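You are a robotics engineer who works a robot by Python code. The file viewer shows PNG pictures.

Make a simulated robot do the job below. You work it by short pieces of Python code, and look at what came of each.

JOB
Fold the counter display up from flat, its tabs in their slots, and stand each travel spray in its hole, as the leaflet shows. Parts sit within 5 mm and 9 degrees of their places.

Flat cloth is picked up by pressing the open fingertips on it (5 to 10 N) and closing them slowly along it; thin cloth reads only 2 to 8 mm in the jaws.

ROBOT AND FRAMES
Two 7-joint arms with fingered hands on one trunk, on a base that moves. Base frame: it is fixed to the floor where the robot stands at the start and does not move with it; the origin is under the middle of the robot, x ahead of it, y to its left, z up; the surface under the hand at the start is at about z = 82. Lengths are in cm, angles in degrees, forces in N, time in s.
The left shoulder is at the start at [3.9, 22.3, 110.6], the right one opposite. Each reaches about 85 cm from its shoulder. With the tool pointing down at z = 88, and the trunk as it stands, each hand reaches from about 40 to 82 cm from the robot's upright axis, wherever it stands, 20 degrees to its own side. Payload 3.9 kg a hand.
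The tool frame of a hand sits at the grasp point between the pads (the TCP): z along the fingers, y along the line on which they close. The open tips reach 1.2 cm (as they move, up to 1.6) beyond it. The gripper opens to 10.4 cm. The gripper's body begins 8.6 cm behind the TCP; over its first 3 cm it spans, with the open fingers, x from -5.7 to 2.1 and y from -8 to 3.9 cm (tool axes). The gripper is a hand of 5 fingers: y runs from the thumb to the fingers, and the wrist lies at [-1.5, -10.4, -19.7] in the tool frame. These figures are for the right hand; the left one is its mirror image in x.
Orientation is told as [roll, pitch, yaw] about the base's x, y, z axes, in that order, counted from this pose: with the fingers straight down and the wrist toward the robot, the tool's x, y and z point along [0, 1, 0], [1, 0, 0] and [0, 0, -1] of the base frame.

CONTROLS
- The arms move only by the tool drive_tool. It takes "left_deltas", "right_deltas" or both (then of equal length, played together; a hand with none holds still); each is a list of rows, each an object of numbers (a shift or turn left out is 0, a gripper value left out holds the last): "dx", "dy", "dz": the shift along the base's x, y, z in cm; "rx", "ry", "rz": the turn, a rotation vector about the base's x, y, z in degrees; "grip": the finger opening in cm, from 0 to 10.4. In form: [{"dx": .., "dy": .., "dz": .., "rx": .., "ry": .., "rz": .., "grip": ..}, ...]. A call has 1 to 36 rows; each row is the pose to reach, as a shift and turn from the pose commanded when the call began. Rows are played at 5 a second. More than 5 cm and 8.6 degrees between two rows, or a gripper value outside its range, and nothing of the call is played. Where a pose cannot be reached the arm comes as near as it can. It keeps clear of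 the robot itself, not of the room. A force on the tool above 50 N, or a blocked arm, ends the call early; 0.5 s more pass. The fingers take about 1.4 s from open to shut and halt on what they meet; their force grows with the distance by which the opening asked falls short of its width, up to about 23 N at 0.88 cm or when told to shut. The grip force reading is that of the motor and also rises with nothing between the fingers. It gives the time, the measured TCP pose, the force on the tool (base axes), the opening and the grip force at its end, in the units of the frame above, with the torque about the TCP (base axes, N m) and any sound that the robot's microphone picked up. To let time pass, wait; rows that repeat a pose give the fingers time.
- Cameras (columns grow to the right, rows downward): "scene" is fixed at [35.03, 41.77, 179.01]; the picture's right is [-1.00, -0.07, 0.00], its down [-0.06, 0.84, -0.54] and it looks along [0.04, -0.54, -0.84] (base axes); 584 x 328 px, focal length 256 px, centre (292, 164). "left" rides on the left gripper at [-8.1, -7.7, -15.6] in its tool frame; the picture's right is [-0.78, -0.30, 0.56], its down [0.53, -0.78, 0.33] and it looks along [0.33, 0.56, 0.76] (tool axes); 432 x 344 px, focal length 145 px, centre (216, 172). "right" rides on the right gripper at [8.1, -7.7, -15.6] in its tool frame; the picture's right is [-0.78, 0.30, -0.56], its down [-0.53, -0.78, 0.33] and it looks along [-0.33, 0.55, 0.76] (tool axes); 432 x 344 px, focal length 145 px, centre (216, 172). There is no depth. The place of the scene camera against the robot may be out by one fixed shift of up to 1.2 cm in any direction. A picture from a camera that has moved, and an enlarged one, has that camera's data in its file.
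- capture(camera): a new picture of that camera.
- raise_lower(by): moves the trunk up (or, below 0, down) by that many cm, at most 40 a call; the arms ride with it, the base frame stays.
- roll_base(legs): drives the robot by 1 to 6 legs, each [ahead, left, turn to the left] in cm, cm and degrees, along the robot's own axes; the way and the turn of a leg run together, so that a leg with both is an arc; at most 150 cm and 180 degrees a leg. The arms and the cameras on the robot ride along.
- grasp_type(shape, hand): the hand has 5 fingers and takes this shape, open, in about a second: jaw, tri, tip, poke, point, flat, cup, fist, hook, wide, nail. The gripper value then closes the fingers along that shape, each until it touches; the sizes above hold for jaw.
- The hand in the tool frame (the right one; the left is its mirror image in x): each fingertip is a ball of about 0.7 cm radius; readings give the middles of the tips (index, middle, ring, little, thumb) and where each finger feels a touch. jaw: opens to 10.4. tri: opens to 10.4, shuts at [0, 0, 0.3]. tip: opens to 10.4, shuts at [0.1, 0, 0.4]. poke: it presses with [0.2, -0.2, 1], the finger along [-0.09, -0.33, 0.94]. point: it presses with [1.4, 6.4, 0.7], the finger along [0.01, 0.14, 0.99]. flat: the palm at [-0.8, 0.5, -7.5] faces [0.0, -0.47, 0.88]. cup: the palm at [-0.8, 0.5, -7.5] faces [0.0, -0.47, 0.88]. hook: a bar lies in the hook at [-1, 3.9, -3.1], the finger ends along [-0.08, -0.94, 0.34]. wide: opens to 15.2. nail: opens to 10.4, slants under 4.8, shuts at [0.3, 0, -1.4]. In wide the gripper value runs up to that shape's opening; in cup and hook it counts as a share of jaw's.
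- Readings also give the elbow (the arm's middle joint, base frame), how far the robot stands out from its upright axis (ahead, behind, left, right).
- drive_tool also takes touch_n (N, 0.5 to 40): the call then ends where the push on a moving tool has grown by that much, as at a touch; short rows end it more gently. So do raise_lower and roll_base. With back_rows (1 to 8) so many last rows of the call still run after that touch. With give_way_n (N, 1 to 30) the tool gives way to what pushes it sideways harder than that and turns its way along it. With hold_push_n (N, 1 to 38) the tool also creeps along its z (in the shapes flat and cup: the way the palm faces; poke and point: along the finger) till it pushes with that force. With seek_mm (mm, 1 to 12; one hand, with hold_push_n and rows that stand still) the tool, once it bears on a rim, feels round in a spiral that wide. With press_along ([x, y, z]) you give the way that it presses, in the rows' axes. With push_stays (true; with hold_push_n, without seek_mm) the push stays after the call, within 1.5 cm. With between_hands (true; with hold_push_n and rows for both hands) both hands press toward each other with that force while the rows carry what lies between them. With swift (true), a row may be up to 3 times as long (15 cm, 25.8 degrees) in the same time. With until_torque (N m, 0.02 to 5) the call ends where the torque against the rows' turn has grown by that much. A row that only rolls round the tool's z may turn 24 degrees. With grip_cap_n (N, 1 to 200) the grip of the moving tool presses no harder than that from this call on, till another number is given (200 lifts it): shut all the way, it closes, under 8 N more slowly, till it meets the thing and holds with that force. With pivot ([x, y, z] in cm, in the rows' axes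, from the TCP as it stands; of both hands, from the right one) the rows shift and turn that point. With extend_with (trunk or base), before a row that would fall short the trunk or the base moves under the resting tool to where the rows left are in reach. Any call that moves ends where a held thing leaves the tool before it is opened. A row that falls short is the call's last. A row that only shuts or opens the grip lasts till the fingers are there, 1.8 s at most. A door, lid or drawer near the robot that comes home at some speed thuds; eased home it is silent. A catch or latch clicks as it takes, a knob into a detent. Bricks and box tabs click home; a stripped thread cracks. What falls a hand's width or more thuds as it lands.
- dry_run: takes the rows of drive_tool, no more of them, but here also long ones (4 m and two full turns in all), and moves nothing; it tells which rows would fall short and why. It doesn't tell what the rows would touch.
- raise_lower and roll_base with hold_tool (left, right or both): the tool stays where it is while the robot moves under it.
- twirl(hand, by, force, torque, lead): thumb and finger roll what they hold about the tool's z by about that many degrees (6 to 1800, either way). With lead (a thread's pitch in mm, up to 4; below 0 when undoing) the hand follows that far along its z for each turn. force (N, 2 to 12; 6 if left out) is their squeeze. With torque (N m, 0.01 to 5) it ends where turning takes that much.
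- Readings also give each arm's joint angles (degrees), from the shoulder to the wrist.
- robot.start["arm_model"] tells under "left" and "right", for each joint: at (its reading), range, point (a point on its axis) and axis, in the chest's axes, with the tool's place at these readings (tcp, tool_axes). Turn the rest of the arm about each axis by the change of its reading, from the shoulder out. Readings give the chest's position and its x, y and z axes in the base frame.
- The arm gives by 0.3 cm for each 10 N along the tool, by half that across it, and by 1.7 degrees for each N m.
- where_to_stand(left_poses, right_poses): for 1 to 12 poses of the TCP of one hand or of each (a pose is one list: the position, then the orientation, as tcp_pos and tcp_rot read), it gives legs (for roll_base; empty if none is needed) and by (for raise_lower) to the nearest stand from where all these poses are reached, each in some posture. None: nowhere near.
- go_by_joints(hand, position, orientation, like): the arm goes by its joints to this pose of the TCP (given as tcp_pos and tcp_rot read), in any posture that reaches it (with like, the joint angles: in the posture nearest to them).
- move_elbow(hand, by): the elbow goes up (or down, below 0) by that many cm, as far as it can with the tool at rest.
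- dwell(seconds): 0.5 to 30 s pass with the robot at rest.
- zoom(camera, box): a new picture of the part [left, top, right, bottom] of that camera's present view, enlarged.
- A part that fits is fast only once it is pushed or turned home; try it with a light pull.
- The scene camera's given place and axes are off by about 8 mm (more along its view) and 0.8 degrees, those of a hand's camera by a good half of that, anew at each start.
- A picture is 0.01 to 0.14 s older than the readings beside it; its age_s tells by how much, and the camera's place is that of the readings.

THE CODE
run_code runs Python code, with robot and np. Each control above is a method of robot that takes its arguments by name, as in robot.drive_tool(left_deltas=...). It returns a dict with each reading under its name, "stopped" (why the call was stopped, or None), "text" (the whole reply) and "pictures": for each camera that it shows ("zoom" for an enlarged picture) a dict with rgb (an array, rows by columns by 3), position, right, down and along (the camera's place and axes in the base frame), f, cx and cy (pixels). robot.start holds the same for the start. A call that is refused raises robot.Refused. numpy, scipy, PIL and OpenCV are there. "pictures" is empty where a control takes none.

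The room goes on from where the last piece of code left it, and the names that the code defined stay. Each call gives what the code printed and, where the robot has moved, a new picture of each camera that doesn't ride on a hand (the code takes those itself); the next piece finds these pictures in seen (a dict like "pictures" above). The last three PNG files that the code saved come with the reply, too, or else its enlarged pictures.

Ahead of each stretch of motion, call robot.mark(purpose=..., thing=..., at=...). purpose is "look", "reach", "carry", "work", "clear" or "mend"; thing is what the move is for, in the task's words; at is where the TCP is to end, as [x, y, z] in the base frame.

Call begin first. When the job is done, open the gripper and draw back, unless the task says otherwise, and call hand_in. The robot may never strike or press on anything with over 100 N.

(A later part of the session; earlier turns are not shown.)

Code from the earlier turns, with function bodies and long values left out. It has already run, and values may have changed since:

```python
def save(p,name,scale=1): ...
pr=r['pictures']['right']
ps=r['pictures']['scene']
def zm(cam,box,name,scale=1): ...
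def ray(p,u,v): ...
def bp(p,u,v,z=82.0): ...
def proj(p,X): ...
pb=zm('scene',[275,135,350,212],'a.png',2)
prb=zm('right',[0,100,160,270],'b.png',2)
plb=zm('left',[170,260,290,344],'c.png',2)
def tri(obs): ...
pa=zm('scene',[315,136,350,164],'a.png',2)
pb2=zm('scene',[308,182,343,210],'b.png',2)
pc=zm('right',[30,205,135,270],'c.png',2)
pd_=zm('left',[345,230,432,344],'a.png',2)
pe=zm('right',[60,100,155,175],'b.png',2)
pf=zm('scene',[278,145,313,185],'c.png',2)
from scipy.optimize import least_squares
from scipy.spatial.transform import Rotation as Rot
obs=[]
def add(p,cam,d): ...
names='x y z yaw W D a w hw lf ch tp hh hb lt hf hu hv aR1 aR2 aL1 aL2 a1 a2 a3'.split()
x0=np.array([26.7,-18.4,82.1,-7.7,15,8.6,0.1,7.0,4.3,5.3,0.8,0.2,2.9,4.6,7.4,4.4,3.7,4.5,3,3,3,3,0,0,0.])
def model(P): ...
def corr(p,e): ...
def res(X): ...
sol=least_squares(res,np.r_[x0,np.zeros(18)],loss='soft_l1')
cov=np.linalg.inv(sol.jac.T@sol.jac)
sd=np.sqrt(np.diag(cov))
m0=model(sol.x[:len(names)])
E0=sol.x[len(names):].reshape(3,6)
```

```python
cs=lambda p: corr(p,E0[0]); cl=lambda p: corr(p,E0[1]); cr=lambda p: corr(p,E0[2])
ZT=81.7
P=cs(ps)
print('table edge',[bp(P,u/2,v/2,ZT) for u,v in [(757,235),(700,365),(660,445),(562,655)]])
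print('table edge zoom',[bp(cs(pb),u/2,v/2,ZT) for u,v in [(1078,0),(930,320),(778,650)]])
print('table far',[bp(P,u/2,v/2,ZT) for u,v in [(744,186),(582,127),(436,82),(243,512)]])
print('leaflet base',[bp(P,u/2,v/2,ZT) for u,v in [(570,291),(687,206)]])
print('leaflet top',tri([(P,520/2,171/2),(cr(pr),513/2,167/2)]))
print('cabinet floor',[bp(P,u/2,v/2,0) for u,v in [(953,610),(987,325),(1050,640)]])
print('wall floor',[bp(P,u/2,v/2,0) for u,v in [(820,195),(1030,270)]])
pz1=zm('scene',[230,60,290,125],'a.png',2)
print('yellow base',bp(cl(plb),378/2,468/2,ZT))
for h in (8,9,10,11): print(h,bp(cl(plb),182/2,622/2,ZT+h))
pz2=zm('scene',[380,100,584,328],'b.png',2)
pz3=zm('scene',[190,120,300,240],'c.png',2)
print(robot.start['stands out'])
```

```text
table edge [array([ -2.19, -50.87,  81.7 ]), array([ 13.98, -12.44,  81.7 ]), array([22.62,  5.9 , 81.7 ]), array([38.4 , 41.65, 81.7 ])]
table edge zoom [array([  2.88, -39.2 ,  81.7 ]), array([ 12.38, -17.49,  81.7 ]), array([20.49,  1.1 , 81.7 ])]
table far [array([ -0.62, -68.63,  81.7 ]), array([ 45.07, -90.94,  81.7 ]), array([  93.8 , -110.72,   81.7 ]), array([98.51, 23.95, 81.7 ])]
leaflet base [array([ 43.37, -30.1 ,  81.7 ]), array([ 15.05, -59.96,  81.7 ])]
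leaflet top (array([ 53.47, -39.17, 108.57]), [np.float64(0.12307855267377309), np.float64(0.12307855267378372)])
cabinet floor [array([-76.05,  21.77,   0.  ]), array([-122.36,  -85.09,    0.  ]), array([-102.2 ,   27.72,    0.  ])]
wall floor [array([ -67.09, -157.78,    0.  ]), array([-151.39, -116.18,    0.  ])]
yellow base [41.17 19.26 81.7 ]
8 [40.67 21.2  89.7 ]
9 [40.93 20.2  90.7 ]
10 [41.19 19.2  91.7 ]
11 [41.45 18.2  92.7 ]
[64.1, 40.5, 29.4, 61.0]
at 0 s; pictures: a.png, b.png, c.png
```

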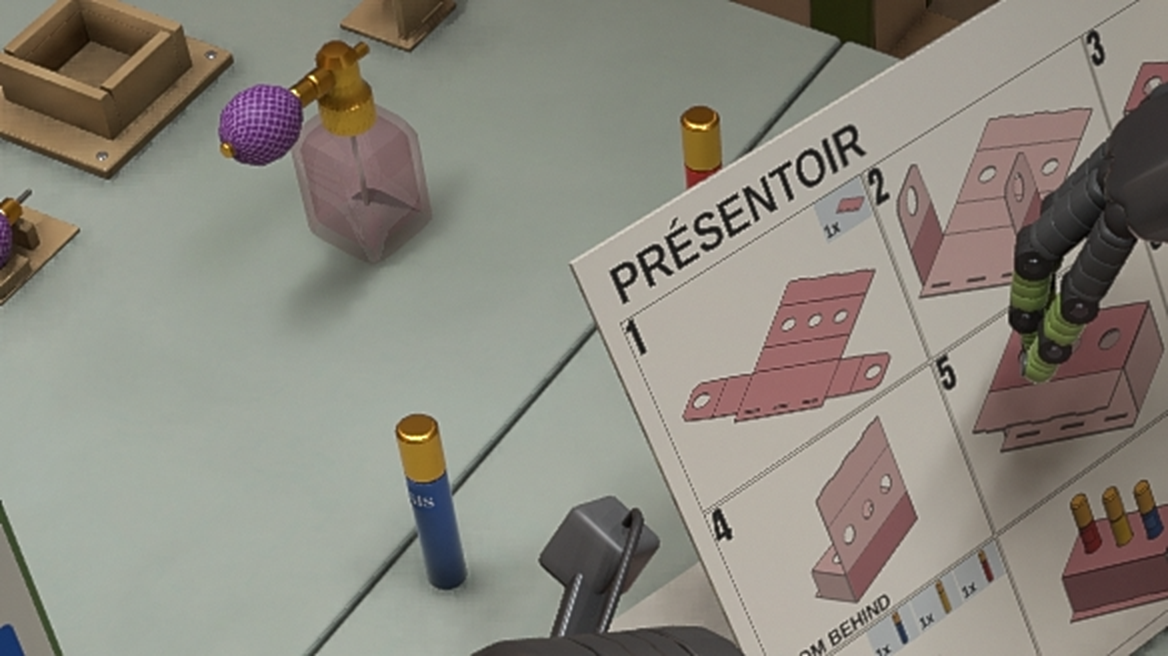

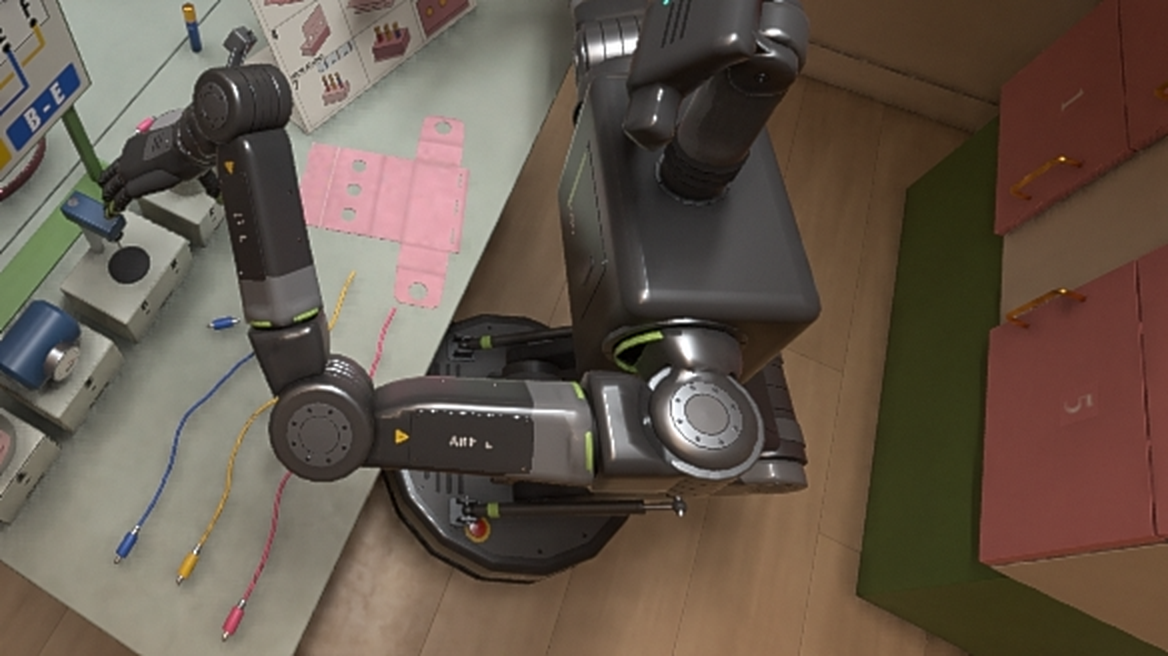

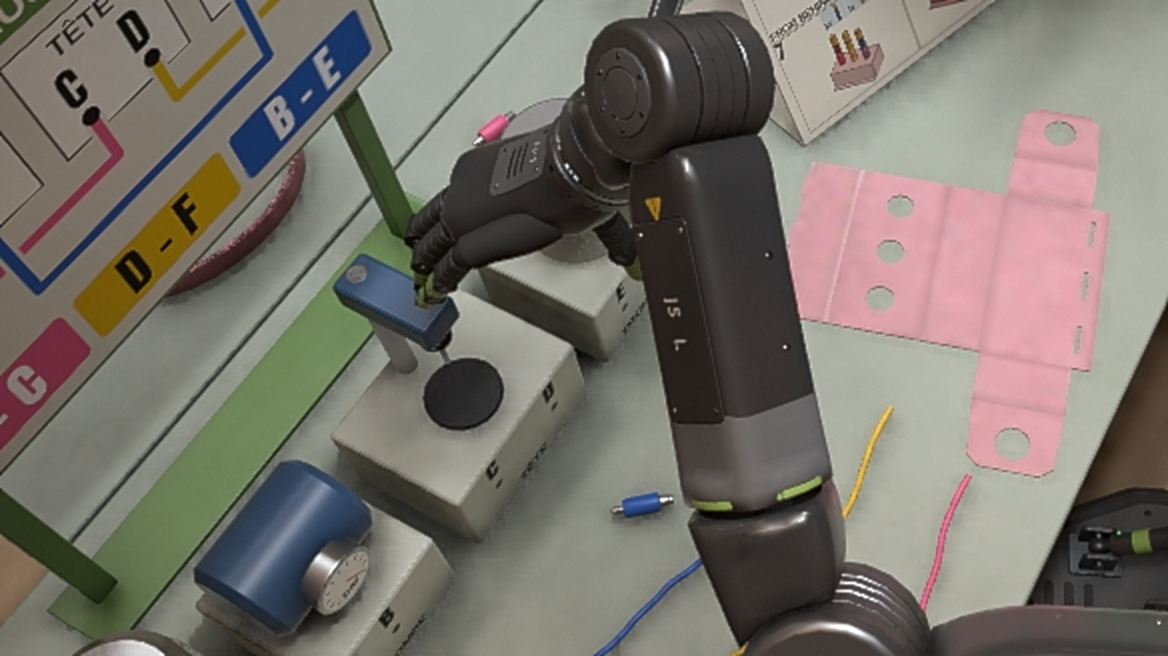

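```python
q1=zm('left',[205,215,255,265],'a.png',2)
q2=zm('right',[180,220,230,270],'b.png',2)
q3=zm('right',[205,140,260,195],'c.png',2)
print('blue',bp(cs(pz1),446/2,575/2,ZT),bp(cs(pz1),417/2,426/2,ZT+10),'red',bp(cs(pz1),700/2,116/2,ZT+10))
print('perfume',bp(cs(pz1),370/2,235/2,ZT))
```

```text
blue [ 64.48 -46.66  81.7 ] [ 64.32 -46.77  91.7 ] red [ 53.63 -69.99  91.7 ]
perfume [ 72.95 -71.5   81.7 ]
at 0 s; pictures: a.png, b.png, c.png
```

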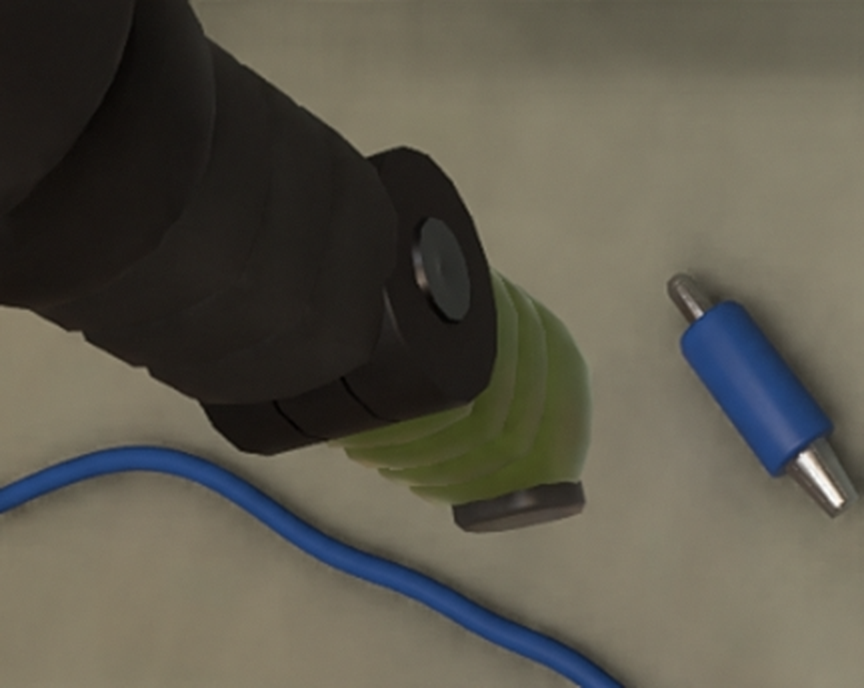

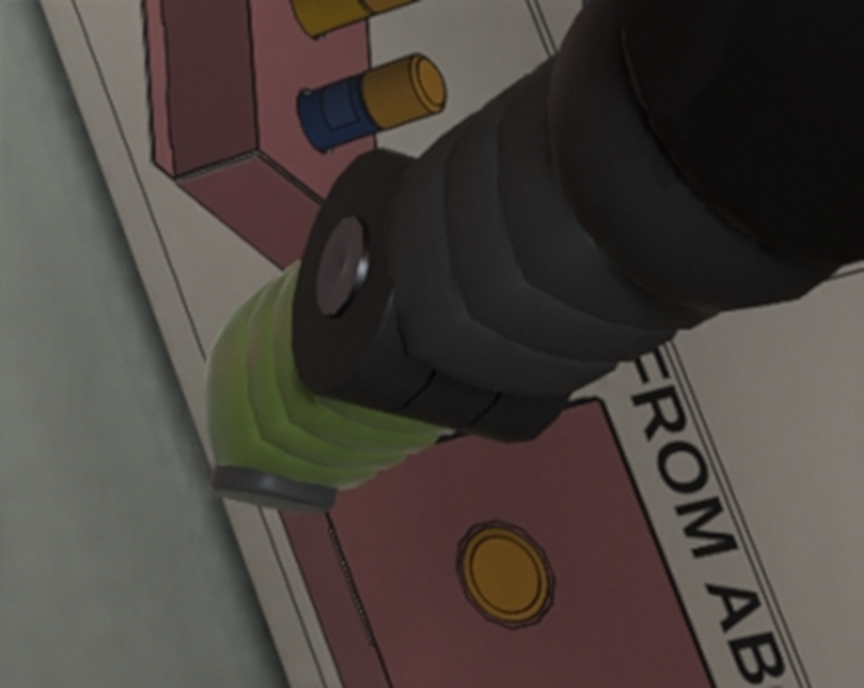

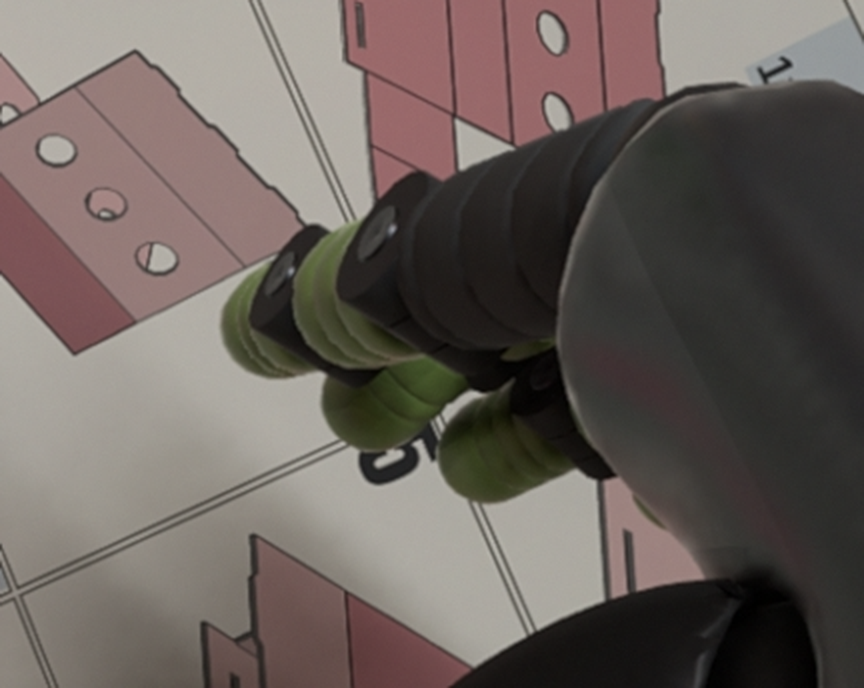

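```python
AM=robot.start['arm_model']
R0=np.array([[0,1,0],[1,0,0],[0,0,-1.]]).T   # columns: tool x,y,z
def Rrpy(rpy): return Rot.from_euler('xyz',rpy,degrees=True).as_matrix()@R0
def rpyR(Rm): return Rot.from_matrix(Rm@R0.T).as_euler('xyz',degrees=True)
def Rz(a): return Rot.from_euler('z',a,degrees=True).as_matrix()
def Rx(a): return Rot.from_euler('x',a,degrees=True).as_matrix()
def Ry(a): return Rot.from_euler('y',a,degrees=True).as_matrix()
def ori(yaw,tilt=0,roll=0): return Rz(yaw)@Rx(roll)@Ry(-tilt)@R0   # tilt>0: fingers point ahead, wrist lower
def fk(h,q):
    a=AM[h]; Rm=np.eye(3); t=np.zeros(3); pts=[]
    for i in range(7):
        p=np.array(a['point'][i]); ax=np.array(a['axis'][i]); ax=ax/np.linalg.norm(ax)
        pts.append(Rm@p+t)
        Ri=Rot.from_rotvec(ax*np.radians(q[i]-a['at'][i])).as_matrix()
        t=t+Rm@(p-Ri@p); Rm=Rm@Ri
    return Rm@np.array(a['tcp'])+t, Rm@np.array(a['tool_axes']).T, np.array(pts)
def ik(h,pos,Rm,chest,q0=None,w=0.01):
    cp,cR=chest; p=cR.T@(np.array(pos)-cp); Rt=cR.T@Rm
    rg=np.array(AM[h]['range']); mid=rg.mean(1); half=(rg[:,1]-rg[:,0])/2
    q0=np.clip(np.array(AM[h]['at'] if q0 is None else q0,float),rg[:,0]+.5,rg[:,1]-.5)
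    def f(q):
        a,b,_=fk(h,q); return np.r_[a-p,Rot.from_matrix(b@Rt.T).as_rotvec()*20,w*10*((q-mid)/half)**3]
    s=least_squares(f,q0,bounds=(rg[:,0],rg[:,1])); a,b,pts=fk(h,s.x)
    return s.x,np.linalg.norm(s.fun[:6]),pts@cR.T+cp
cR0=np.array(robot.start['chest axes']).T; cp0=np.array(robot.start['chest position'])
YAW=-7.64; U=Rz(YAW)@[1,0,0]; V=Rz(YAW)@[0,1,0]; O=np.array([26.82,-18.05,ZT])+U*0.1
def B(u,v,z=0): return O+U*u+V*v+np.array([0,0,z])
for h in('left','right'):
    a,b,pts=fk(h,AM[h]['at']); print(h,cR0@a+cp0); print(pts@cR0.T+cp0)
for d,dz in((48,0),(48,12),(54,0),(54,12)):
    c=B(-4.3-d,0); chest=(np.array([c[0],c[1],cp0[2]+dz]),Rz(YAW)@cR0); print('d',d,'dz',dz,c)
    for h,pos,Rm in(('right',B(-3.6,-15,0),ori(YAW+90,10)),('right',B(-3.6,-5,8),ori(YAW+90,0)),('right',B(-3.6,-4,6),ori(YAW+90,-40)),('right',B(15,0,0),ori(YAW,-10)),('right',B(0,0,15),ori(YAW,0)),('right',B(-5,-2,0),ori(YAW+20,25)),('left',B(-3.6,15,0),ori(YAW-90,10)),('left',B(-4,3,0),ori(YAW-50,20))):
        q,e,pts=ik(h,pos,Rm,chest); print(h,q.round(0),round(e,2),'elbow',pts[3].round(0),'wrist',pts[5].round(0))
```

```text
left [ 56.44  -2.   105.35]
[[  3.95  15.31 110.55]
 [  3.95  22.26 110.55]
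 [ 13.68  22.78 109.3 ]
 [ 36.64  22.44 107.59]
 [ 40.95  15.31 112.91]
 [ 45.99  -0.49 125.08]
 [ 49.3   -0.49 120.68]]
right [ 29.72 -40.52 103.9 ]
[[  3.95 -15.4  110.55]
 [  3.95 -22.35 110.55]
 [  3.   -31.63 107.47]
 [  2.11 -53.89 101.65]
 [  8.14 -51.29 109.03]
 [ 19.27 -42.02 123.62]
 [ 22.59 -42.02 119.23]]
d 48 dz 0 [-24.92 -11.11  81.7 ]
right [ -60.  147.   26.   89. -164.  -40. -118.] 0.78 elbow [ -0. -54. 120.] wrist [ 20. -47.  99.]
right [ -56.  147.   49.  115. -100.   18. -172.] 7.54 elbow [ -1. -53. 123.] wrist [ 13. -31. 107.]
right [ -66.  147.   67.  116. -101.   57. -172.] 11.58 elbow [  1. -53. 119.] wrist [ 12. -27. 110.]
right [ -66.  147.   54.   95. -114.   31.  -99.] 15.48 elbow [  1. -53. 118.] wrist [ 21. -35. 105.]
right [ -66.  147.   78.  112. -115.   65.  -94.] 5.61 elbow [  1. -53. 119.] wrist [ 14. -26. 116.]
right [ -65.  147.   31.  108.  -62.  -24. -172.] 11.77 elbow [  1. -54. 118.] wrist [ 13. -39.  95.]
left [ 59.  44. -54.  88. 104. -71. -60.] 0.0 elbow [ 5. 29. 97.] wrist [29. 11. 99.]
left [ 47.  38. -57. 113.  44. -46.  14.] 0.0 elbow [ 3. 27. 91.] wrist [16.  0. 97.]
d 48 dz 12 [-24.92 -11.11  81.7 ]
right [  98.   31. -147.   76. -164.  -39. -126.] 0.63 elbow [  2. -53. 122.] wrist [ 21. -47.  99.]
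right [ -66.  147.   40.  110. -112.    5. -172.] 6.97 elbow [  1. -54. 130.] wrist [ 13. -35. 110.]
right [ -66.  147.   49.  116. -110.   36. -172.] 13.66 elbow [  1. -54. 130.] wrist [ 12. -31. 113.]
right [  77.  -15.  -96.    8. -107.   48. -148.] 0.12 elbow [  7. -27. 112.] wrist [ 35. -21. 103.]
right [ -66.  147.   59.  114. -128.   48.  -81.] 8.04 elbow [  1. -53. 130.] wrist [ 13. -29. 118.]
right [  10.   15.  -29.  106. -164.   41. -172.] 4.03 elbow [-21. -42.  91.] wrist [  7. -30.  95.]
left [ 46.  37. -50.  76.  97. -68. -74.] 0.0 elbow [  3.  26. 103.] wrist [29. 11. 99.]
left [ 33.  32. -53.  99.  42. -34.  -2.] 0.0 elbow [-2. 25. 98.] wrist [16.  0. 97.]
d 54 dz 0 [-30.86 -10.31  81.7 ]
right [ -66.  147.   31.   79. -164.  -44. -118.] 2.77 elbow [ -5. -53. 118.] wrist [ 18. -48.  99.]
right [ -61.  147.   52.  107. -103.   18. -172.] 9.51 elbow [ -6. -53. 120.] wrist [ 10. -31. 107.]
right [ -66.  147.   65.  111. -106.   51. -172.] 13.99 elbow [ -5. -53. 119.] wrist [  9. -27. 109.]
right [ -66.  147.   53.   90. -114.   27. -101.] 18.76 elbow [ -5. -53. 118.] wrist [ 17. -36. 106.]
right [ -66.  147.   75.  104. -115.   57. -100.] 7.22 elbow [ -5. -52. 119.] wrist [ 12. -27. 115.]
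right [ -66.  147.   48.  116. -164.   40.  -71.] 6.45 elbow [ -5. -53. 118.] wrist [  6. -30. 101.]
left [ 65.  36. -55.  70. 105. -75. -68.] 0.0 elbow [ 2. 26. 98.] wrist [29. 11. 99.]
left [ 53.  34. -56. 100.  53. -44.   3.] 0.0 elbow [-1. 25. 92.] wrist [16.  0. 97.]
d 54 dz 12 [-30.86 -10.31  81.7 ]
right [  94.   23. -147.   55. -164.  -51. -121.] 0.24 elbow [ -1. -48. 120.] wrist [ 21. -46.  99.]
right [ -66.  147.   40.  105. -113.    2. -172.] 9.63 elbow [ -5. -53. 130.] wrist [ 10. -36. 110.]
right [ -66.  147.   48.  111. -114.   32. -172.] 15.86 elbow [ -5. -53. 130.] wrist [  8. -31. 113.]
right [  77.  -14. -100.    7. -103.   40. -148.] 4.22 elbow [  1. -27. 112.] wrist [ 29. -22. 103.]
right [ -66.  147.   58.  106. -127.   42.  -86.] 9.78 elbow [ -5. -53. 130.] wrist [ 11. -30. 118.]
right [  19.   12.  -30.   95. -164.   39. -172.] 3.17 elbow [-22. -40.  92.] wrist [  6. -29.  95.]
left [ 55.  27. -50.  56.  98. -73. -83.] 0.0 elbow [  1.  22. 104.] wrist [29. 11. 99.]
left [ 41.  28. -55.  86.  54. -32. -12.] 0.0 elbow [-4. 23. 99.] wrist [16.  0. 97.]
at 0 s; pictures: none, as the robot has not moved
```

```python
rng=np.random.default_rng(0)
def allik(h,pos,Rm,chest,n=14):
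    rg=np.array(AM[h]['range']); out=[]
    for i in range(n):
        q0=np.array([40,40,-50,90,0,0,0.])+rng.uniform(-1,1,7)*[30,30,50,30,150,100,160]
        q,e,pts=ik(h,pos,Rm,chest,q0)
        if e<0.05 and not any(np.abs(q-o[0]).max()<15 for o in out): out.append((q,pts))
    return out
c=B(-4.3-50,0); chest=(np.array([c[0],c[1],cp0[2]+10]),Rz(YAW)@cR0)
for nm,h,pos,Rm in(('scoop','right',B(-3.6,-15,0),ori(YAW+90,10)),('up','right',B(-3.6,-5,8),ori(YAW+90,0)),('long','right',B(15,0,0),ori(YAW,-10)),('longup','right',B(0,0,15),ori(YAW,0)),('hold','right',B(-5,-2,0),ori(YAW+20,25))):
    for q,pts in allik(h,pos,Rm,chest): print(nm,q.round(0),'elbow',pts[3].round(0),'wrist',pts[5].round(0))
```

```text
scoop [ 64.  41. -76.  73. -62.  58. 101.] elbow [ -6. -56. 107.] wrist [ 21. -46.  99.]
scoop [ 51.  36. -51.  72.  99. -70. -75.] elbow [ -8. -54. 102.] wrist [ 21. -46.  99.]
up [ 69.  30. -69.  83.  92. -67. -47.] elbow [ -1. -51. 108.] wrist [ 23. -33. 109.]
up [ 81.  32. -87.  83. -75.  56. 131.] elbow [ -0. -52. 113.] wrist [ 23. -33. 109.]
longup [ 93.  18. -94.  96.  50. -79.  83.] elbow [  4. -46. 119.] wrist [ 16. -18. 116.]
longup [ 102.   17. -105.   96. -123.   71.  -91.] elbow [  4. -45. 124.] wrist [ 16. -18. 116.]
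hold [ 27.  25. -55. 107. -12. -51.  51.] elbow [-16. -47.  93.] wrist [  5. -25.  95.]
at 0 s; pictures: none, as the robot has not moved
```

```python
def show(r,keys=None):
    for k,v in r.items():
        if k in('text','pictures','arm_model'): continue
        if keys is None or any(s in k for s in keys): print(k,v)
robot.mark(purpose='reach',thing='counter display',at=[29.3,-20.6,115])
r=robot.roll_base(legs=[[-26.0,-12.8,-7.64]]); print(r['stopped'],r['robot x, y, heading'])
r=robot.raise_lower(by=10); print(r['text'])
last=r
```

```text
None [-26.46, -11.48, -7.1]
t: 4.3
left_tcp_pos: [29.35, -20.49, 115.19]
left_tcp_rot: [0.1, 0.4, -7.3]
left_ft_force: [0.8, 0.0, 0.7]
left_moment: [0.01, -0.04, 0.01]
left_width: 10.36
left_grip_force: 0.1
left_shape: jaw
left_fingertips: [[-0.55, 5.87, 0.28], [1.11, 5.88, 0.45], [2.81, 5.97, 0.06], [4.3, 5.71, -1.84], [-0.02, -5.92, 0.22]]
left_joint angles: [77.7, -4.7, -39.1, 76.5, 22.2, -110.2, 42.1]
left_elbow: [9.07, 3.18, 114.81]
right_tcp_pos: [-2.3, -55.16, 113.73]
right_tcp_rot: [0.1, 0.5, -7.2]
right_ft_force: [-0.9, -0.2, -0.3]
right_moment: [0.0, 0.0, 0.03]
right_width: 10.35
right_grip_force: 0.1
right_shape: jaw
right_fingertips: [[0.59, 5.86, 0.38], [-1.11, 5.9, 0.39], [-2.79, 5.92, 0.01], [-4.31, 5.68, -1.98], [-0.04, -5.87, 0.25]]
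right_joint angles: [1.3, 69.5, 46.6, 131.9, -96.9, 106.9, -152.7]
right_elbow: [-30.26, -64.4, 110.65]
trunk travel left (down, up): [-32.5, 6.6]
robot x, y, heading: [-26.46, -11.48, -7.1]
stands out: [64.1, 35.3, 28.1, 61.0]
chest position: [-28.83, -11.06, 120.9]
chest axes: [[0.9916, -0.1277, -0.019], [0.1277, 0.9918, 0.0023], [0.0186, -0.0047, 0.9998]]
at 4 s; pictures: scene
```

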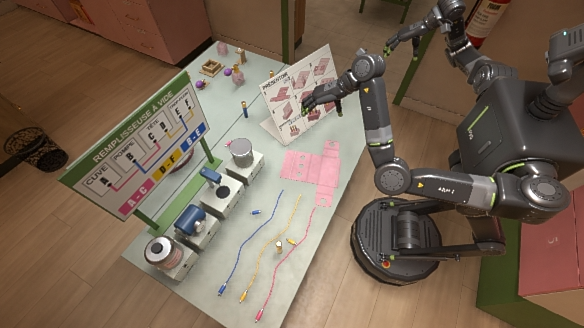

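```python
def cap(cam,name=None,scale=2):
    p=robot.capture(camera=cam)['pictures'][cam]
    if name: save(p,name,scale)
    return p
l1=cap('left','a.png'); r1=cap('right','b.png')
z1=zm('scene',[280,45,350,115],'c.png',2)
```

```text
at 4 s; pictures: a.png, b.png, c.png
```

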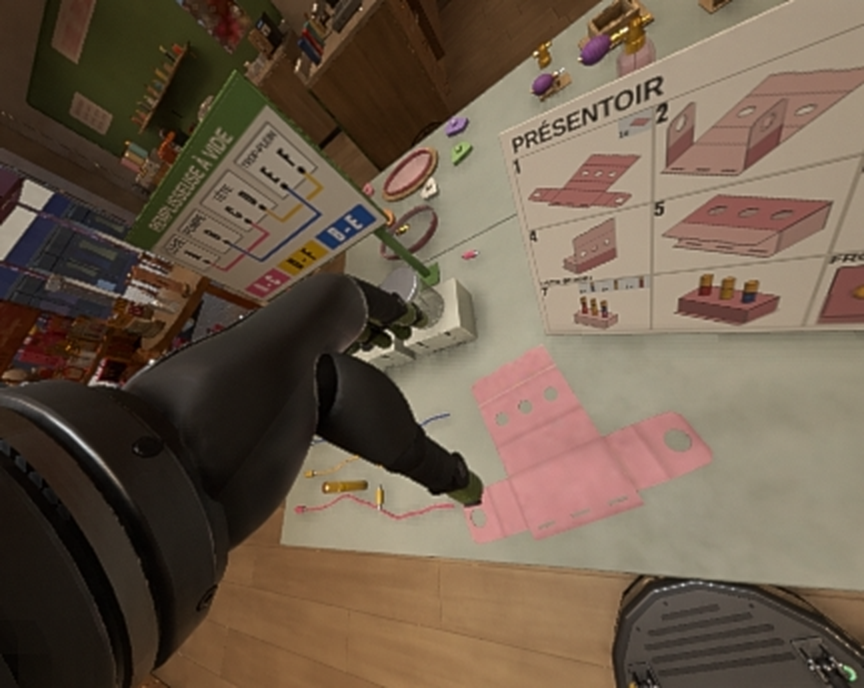

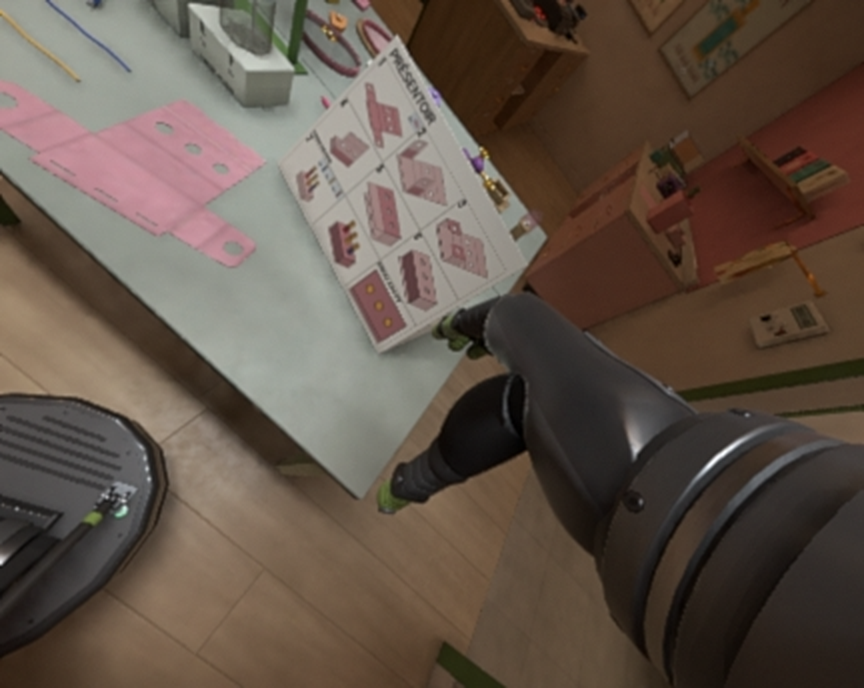

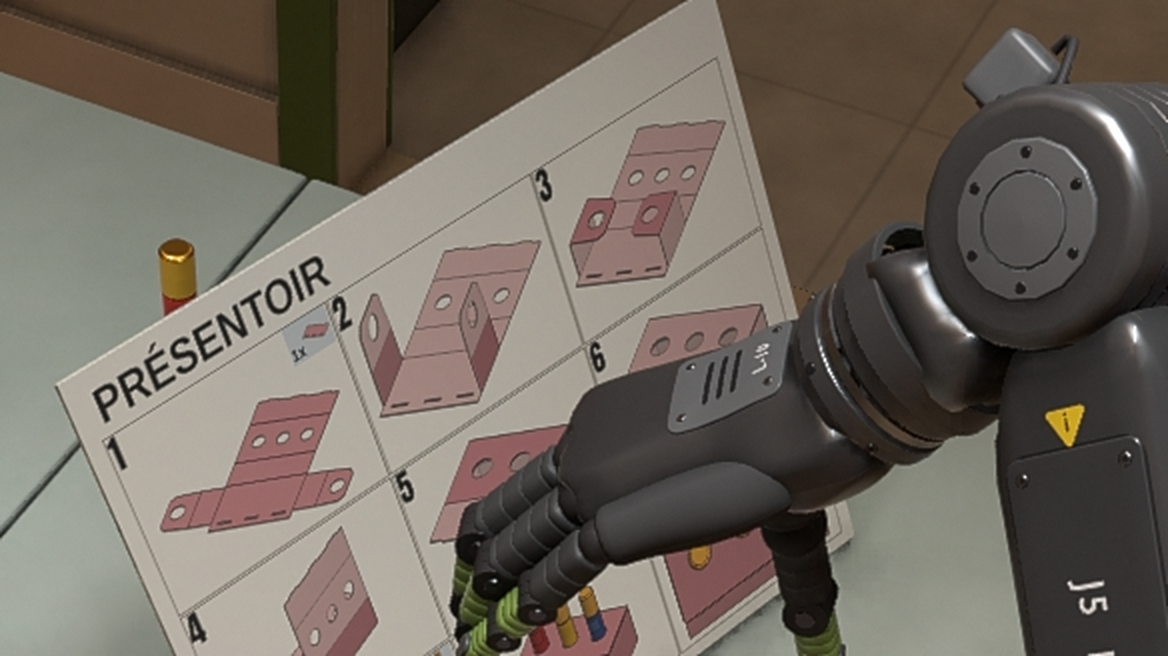

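```python
z2=zm('left',[265,90,432,175],'a.png',2.5)
z3=zm('left',[228,168,362,275],'b.png',2.5)
z4=zm('right',[0,30,140,140],'c.png',2.5)
```

```text
at 4 s; pictures: a.png, b.png, c.png
```

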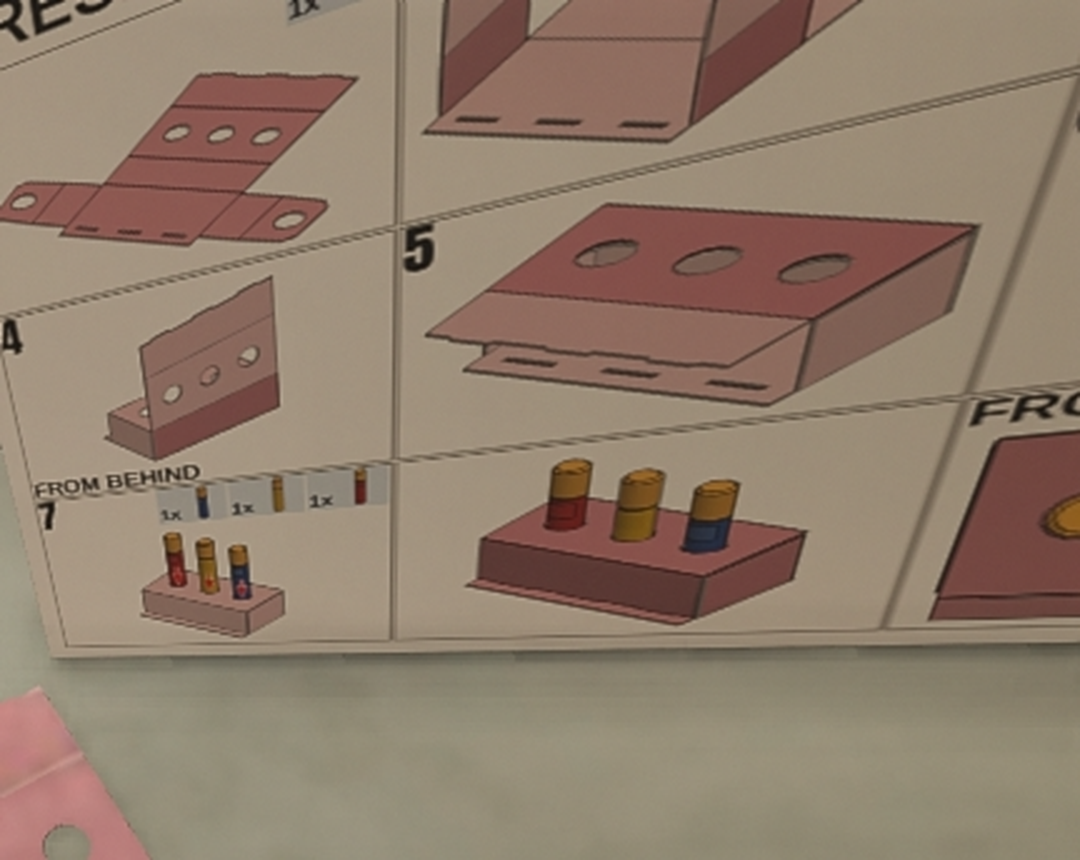

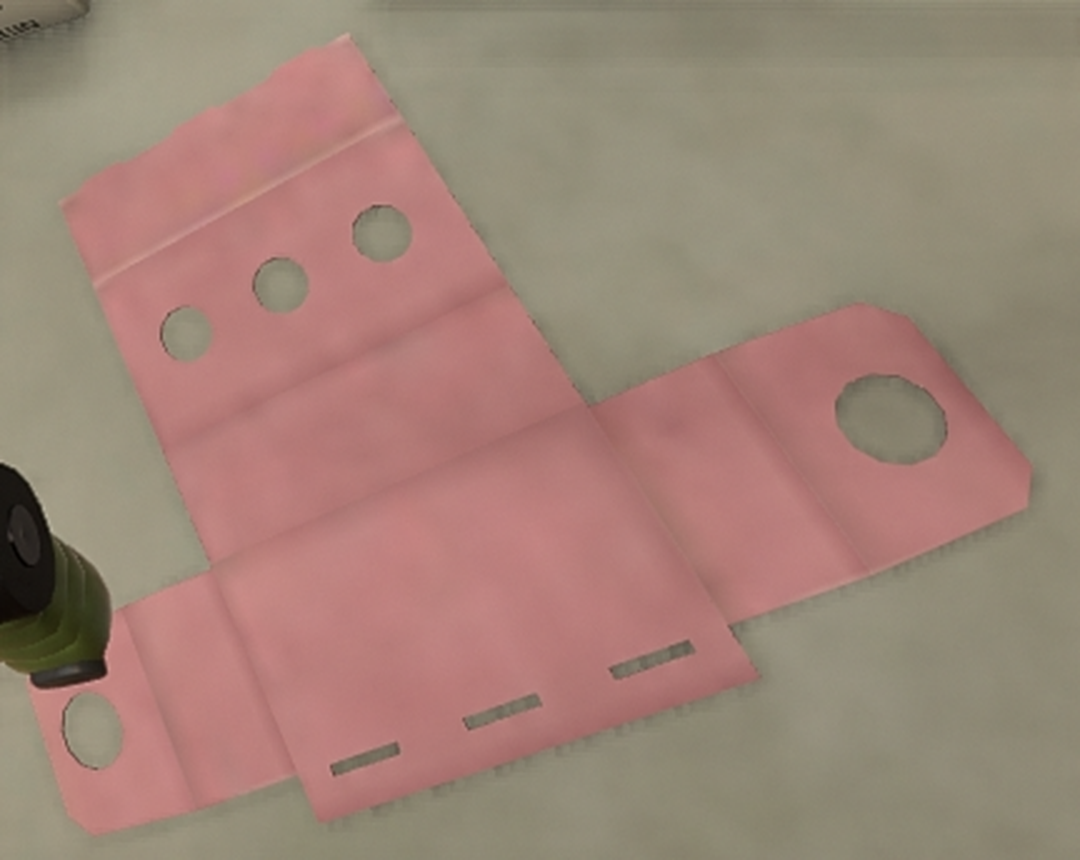

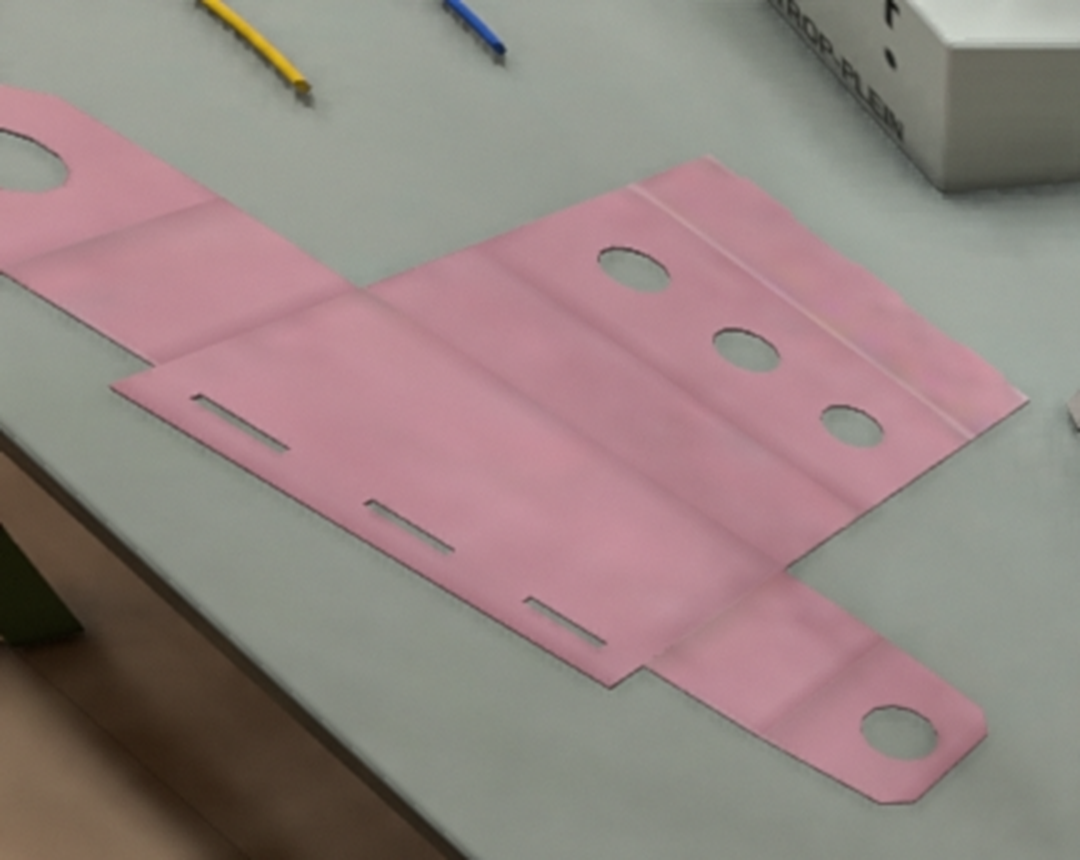

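```python
def add(p,cam,d,s=2):
    for k,(u,v) in d.items(): obs.append((p,cam,k,u/s,v/s))
add(z3,1,dict(eR=(350,33),eL=(59,203),tfL=(95,289),tfR=(404,122),btR=(507,285),hL=(186,334),hM=(280,285),hR=(382,233),Rrb=(591,406),Rcb=(717,353),Reb=(909,316),Rhb=(859,302),Ref=(1032,466),Rhf=(1028,507),Rcf=(871,574),Rrf=(729,626),FR=(762,678),FL=(319,823),Lrf=(297,775),Lhf=(92,834),Lh=(92,730),Rh=(891,419),Lrb=(211,571)),2.5)
add(z4,2,dict(eL=(708,154),eR=(1029,399),tfR=(972,438),tfL=(626,186),hL=(633,269),hM=(746,349),hR=(852,426),Rrb=(784,570),Rh=(899,732),Rrf=(643,665),FR=(611,686),FL=(110,386),Lrf=(155,365),Lrb=(360,288),Lcb=(219,198)),2.5)
def corr(p,e):
    q=dict(p); C=np.array([p['right'],p['down'],p['along']]).T
    C2=C@Rot.from_rotvec(np.radians(e[3:])).as_matrix()
    q['position']=p['position']+C@e[:3]; q['right'],q['down'],q['along']=C2.T
    return q
def res(X):
    P=X[:len(names)]; E=X[len(names):].reshape(3,6); m=model(P); out=[]
    for p,c,k,u,v in obs: out+=list((proj(corr(p,E[c]),m[k])-[u,v])/0.8)
    sig=np.array([[.7]*3+[.5]*3,[.3]*3+[.3]*3,[.3]*3+[.3]*3])
    out+=list((E/sig).ravel()); out.append((P[2]-82.0)/0.5); out.append((P[6]-0.1)/0.01); out+=list(P[18:]/0.5)
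    return np.array(out)
sol=least_squares(res,np.r_[x0,np.zeros(18)],loss='soft_l1')
sd=np.sqrt(np.diag(np.linalg.inv(sol.jac.T@sol.jac)))
print([(n,round(float(v),2),round(float(s),2)) for n,v,s in zip(names,sol.x,sd)])
E0=sol.x[len(names):].reshape(3,6); print(E0,np.sqrt(np.mean(res(sol.x)**2)))
PM=sol.x[:len(names)].copy()
robot.mark(purpose='reach',thing='counter display',at=[22.8,-13.5,83])
r=robot.grasp_type(shape='nail',hand='left'); show(r,['left_f','left_w','left_tcp'])
last=r
l2=cap('left','a.png'); z5=zm('scene',[290,70,380,130],'b.png',2)
```

```text
[('x', 27.15, 0.29), ('y', -18.46, 0.34), ('z', 82.35, 0.32), ('yaw', -7.53, 0.12), ('W', 14.98, 0.03), ('D', 8.64, 0.03), ('a', 0.1, 0.01), ('w', 7.06, 0.02), ('hw', 4.23, 0.02), ('lf', 5.24, 0.03), ('ch', 0.85, 0.02), ('tp', 0.32, 0.02), ('hh', 3.01, 0.03), ('hb', 4.65, 0.03), ('lt', 7.26, 0.04), ('hf', 4.49, 0.03), ('hu', 3.67, 0.03), ('hv', 4.5, 0.02), ('aR1', -0.06, 0.33), ('aR2', -0.01, 0.45), ('aL1', 0.14, 0.37), ('aL2', -0.05, 0.46), ('a1', 0.13, 0.3), ('a2', 0.05, 0.4), ('a3', -0.36, 0.53)]
[[ 0.03  0.2   1.36  0.1  -0.06 -0.2 ]
 [ 0.13  0.24  0.37 -0.05 -0.15 -0.2 ]
 [ 0.91 -0.05 -0.24  0.52 -0.23  0.47]] 0.8934973153625102
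left_tcp_pos [29.3, -20.35, 115.16]
left_tcp_rot [0.2, 0.3, -7.3]
left_ft_force [-0.6, 0.9, 0.1]
left_width 10.32
left_fingertips [[-0.1, 5.79, 0.27], [0.91, -0.34, -4.57], [2.52, -0.86, -4.88], [3.7, -0.86, -5.54], [-0.02, -5.92, 0.22]]
at 5 s; pictures: scene, a.png, b.png
```

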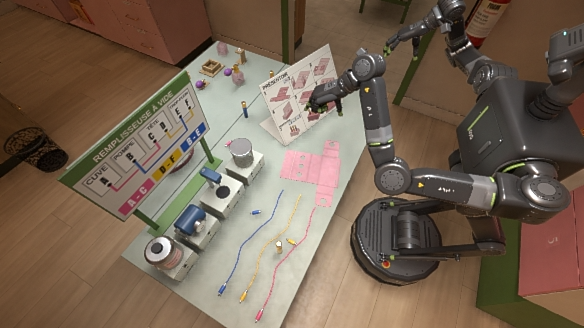

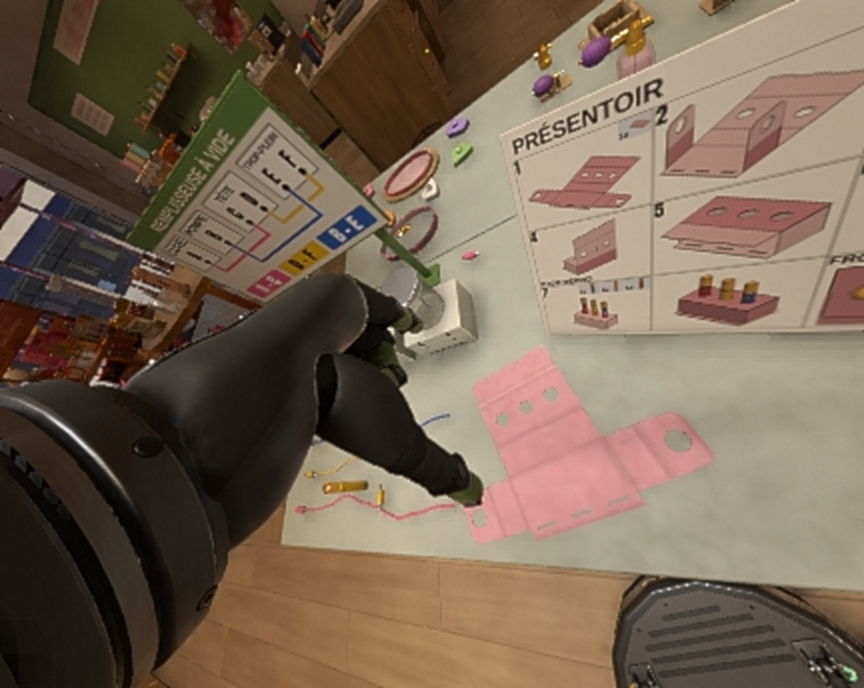

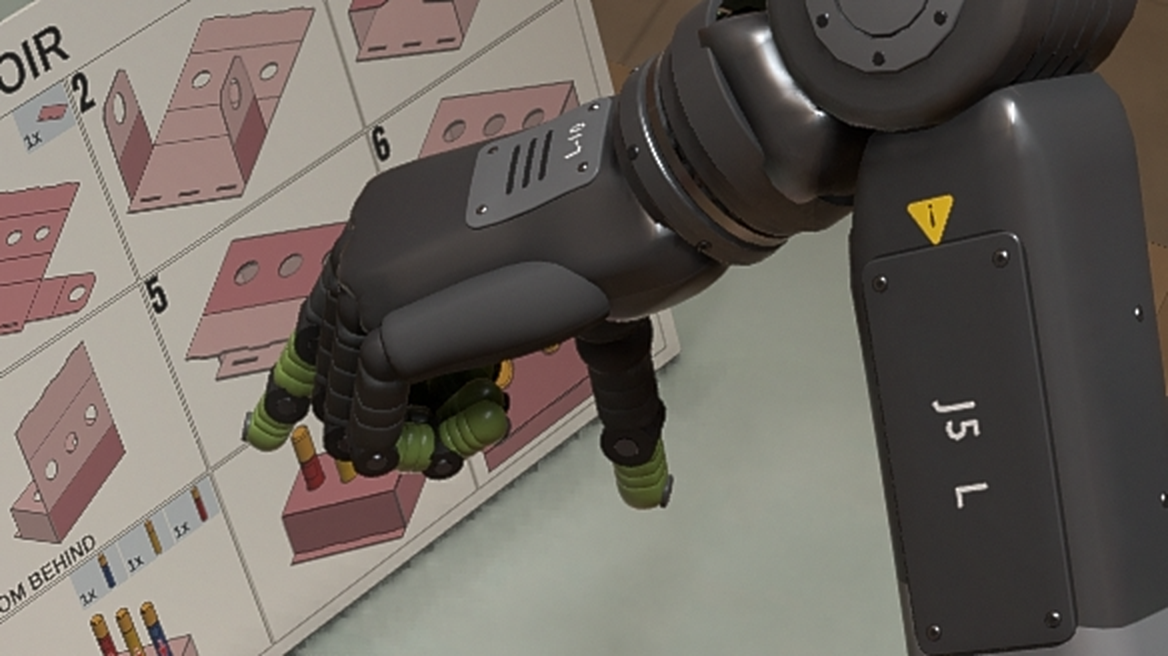

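```python
YAW=PM[3]; U=Rz(YAW)@[1,0,0]; V=Rz(YAW)@[0,1,0]; ZT=82.25; O=np.array([PM[0],PM[1],ZT])
def Binv(X): d=np.array(X)-O; return np.array([d@U,d@V,d[2]])
def pose(h,r=None):
    r=r or last; return np.array(r[h+'_tcp_pos']),Rrpy(r[h+'_tcp_rot'])
def chest_of(r): return np.array(r['chest position']),np.array(r['chest axes']).T
CMD={h:pose(h) for h in('left','right')}
SPH=[((0.2,2.6,-3.5),1.3),((0.4,2.8,-6.5),1.3),((-1.2,1.5,-3.5),1.6),((-3.5,1.5,-4),1.6),((-2.3,1.5,-6.5),2.6),((0,-0.5,-10),2.6),((-3.3,-0.5,-10),2.6),((-1.5,-4.5,-13),3.8),((-1.5,-8,-17),3.8),((0,-3.5,-4),1.4),((0,-4.5,-7.5),1.9),((8.8,-8.7,-17),3.0),((4,-10,-19),2.5),((-1.5,-13.7,-24.1),5.3)]
def spheres(h,p,Rm):
    s=1 if h=='right' else -1
    return [(p+Rm@np.array([c[0]*s,c[1],c[2]]),r) for c,r in SPH]
def hh(pl,pr):
    a=spheres('left',*pl); b=spheres('right',*pr)
    return min((round(np.linalg.norm(x-y)-r-s,1),i,j) for i,(x,r) in enumerate(a) for j,(y,s) in enumerate(b))
LA=np.array([43.6,-30.4,82.2]); LB=np.array([15.3,-60.2,82.2]); LT=np.array([53.5,-39.2,108.8])
def dleaf(X):
    e1=LB-LA; l1=np.linalg.norm(e1); e1=e1/l1; e2=LT-LA; e2=e2-e1*(e2@e1); l2=np.linalg.norm(e2); e2=e2/l2
    d=X-LA; return np.linalg.norm(d-e1*np.clip(d@e1,0,l1)-e2*np.clip(d@e2,0,l2))
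def clr(h,p,Rm):
    s=spheres(h,p,Rm); return 'leaf',round(min(dleaf(x)-r for x,r in s),1),'table',round(min(x[2]-r-ZT for x,r in s),1)
def dense(start,wps,step=3.5,astep=7.5,n=None,smooth=True):
    # wps: list of (pos,R,grip); returns evenly timed poses with eased ends
    P=[start]+list(wps); L=[0]
    for a,b in zip(P[:-1],P[1:]):
        L.append(L[-1]+max(np.linalg.norm(b[0]-a[0])/step,np.degrees(Rot.from_matrix(b[1]@a[1].T).magnitude())/astep,1e-3))
    L=np.array(L); N=n or int(np.ceil(L[-1]+(1.5 if smooth else 0)))
    w=np.ones(N)
    if smooth and N>=4: w[0]=w[-1]=0.45; w[1]=w[-2]=0.85
    s=np.cumsum(w)/w.sum()*L[-1]; out=[]
    for x in s:
        i=min(np.searchsorted(L,x-1e-9),len(L)-1); i=max(i,1); t=np.clip((x-L[i-1])/(L[i]-L[i-1]),0,1); a,b=P[i-1],P[i]
        out.append((a[0]+(b[0]-a[0])*t,Rot.from_rotvec(Rot.from_matrix(b[1]@a[1].T).as_rotvec()*t).as_matrix()@a[1],b[2] if len(b)>2 else None))
    return out
def rows(h,poses):
    p0,Rm0=CMD[h]; out=[]
    for p,Rm,g in poses:
        d=p-p0; rv=np.degrees(Rot.from_matrix(Rm@Rm0.T).as_rotvec())
        o=dict(zip(('dx','dy','dz','rx','ry','rz'),[round(float(x),3) for x in np.r_[d,rv]]))
        if g is not None: o['grip']=float(g)
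        out.append(o)
    return out
def brief(r,hs):
    print('t',r['t'],'stopped',r['stopped'])
    for h in hs:
        p,Rm=pose(h,r); ft=np.array(r[h+'_fingertips'])
        print(h,'tcp',p,'B',Binv(p),'rot',r[h+'_tcp_rot'],'F',r[h+'_ft_force'],'w',r[h+'_width'],'gf',r[h+'_grip_force'],'q',r[h+'_joint angles'])
        print('   index',ft[0],Binv(p+Rm@ft[0]),'thumb',ft[4],Binv(p+Rm@ft[4]))
    for k in r:
        if k not in robot.start: print('  ',k,r[k])
def play(left=None,right=None,**kw):
    global last
    D={h:x for h,x in(('left',left),('right',right)) if x is not None}
    r=robot.drive_tool(**{h+'_deltas':rows(h,x) for h,x in D.items()},**kw); last=r
    for h,x in D.items():
        CMD[h]=pose(h,r) if (r['stopped'] or 'hold_push_n' in kw or 'give_way_n' in kw) else (x[-1][0],x[-1][1])
    brief(r,D); return r
def dry(left=None,right=None):
    D={h:x for h,x in(('left',left),('right',right)) if x is not None}
    print(robot.dry_run(**{h+'_deltas':rows(h,x) for h,x in D.items()})['text'])
def tip_pose(X,Rm,off,g=None): return (np.array(X)-Rm@np.array(off),Rm,g)
RL=ori(YAW-55,15); holdL=tip_pose(B(-3.6,4.2,2.5),RL,(-0.3,0,-1.4),0)
pathL=dense(CMD['left'],[holdL]); print(len(pathL)); dry(left=pathL)
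RR=ori(YAW+90,10); preR=(B(-3.6,-16.5,12),RR)
ch=chest_of(last); q1,e,pts=ik('right',*preR,ch,[60,30,-55,80,95,-70,-55]); print(q1,e)
q0=np.array(last['right_joint angles'])
for t in np.linspace(0,1,11):
    a,b,pts=fk('right',q0+(q1-q0)*t); p=ch[1]@a+ch[0]; Rm=ch[1]@b; print(round(t,1),p,clr('right',p,Rm),hh(holdL[:2],(p,Rm)))
```

```text
11
every row is in reach
left fingertips at the last pose, as now bent (base frame): [[27.0, -19.1, 84.9], [24.6, -12.2, 88.0], [25.7, -11.0, 88.1], [26.7, -10.2, 88.8], [21.8, -9.0, 81.9]]
[ 60.8   41.33 -55.4   76.79 107.26 -75.74 -65.58] 0.00015336937013897252
0.0 [ -2.28 -55.07 113.91] ('leaf', np.float64(27.8), 'table', np.float64(33.6)) (np.float64(49.0), 11, 11)
0.1 [  1.11 -45.37 116.35] ('leaf', np.float64(28.6), 'table', np.float64(34.1)) (np.float64(42.1), 11, 0)
0.2 [  2.51 -39.19 124.  ] ('leaf', np.float64(30.8), 'table', np.float64(38.6)) (np.float64(40.7), 11, 2)
0.3 [  4.73 -39.68 133.42] ('leaf', np.float64(29.3), 'table', np.float64(38.2)) (np.float64(43.2), 11, 3)
0.4 [ 10.19 -45.96 139.51] ('leaf', np.float64(24.2), 'table', np.float64(33.6)) (np.float64(48.1), 11, 6)
0.5 [ 19.02 -53.67 138.56] ('leaf', np.float64(16.7), 'table', np.float64(30.5)) (np.float64(49.6), 11, 6)
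0.6 [ 28.61 -57.88 130.21] ('leaf', np.float64(8.6), 'table', np.float64(29.0)) (np.float64(46.9), 11, 13)
0.7 [ 35.05 -56.09 117.45] ('leaf', np.float64(7.9), 'table', np.float64(21.9)) (np.float64(40.6), 1, 5)
0.8 [ 35.56 -49.3  104.88] ('leaf', np.float64(4.8), 'table', np.float64(19.1)) (np.float64(31.8), 1, 1)
0.9 [ 30.15 -40.9   96.52] ('leaf', np.float64(8.5), 'table', np.float64(16.0)) (np.float64(22.5), 1, 0)
1.0 [ 21.41 -34.35  94.25] ('leaf', np.float64(11.2), 'table', np.float64(13.9)) (np.float64(16.6), 1, 0)
at 5 s; pictures: scene
```

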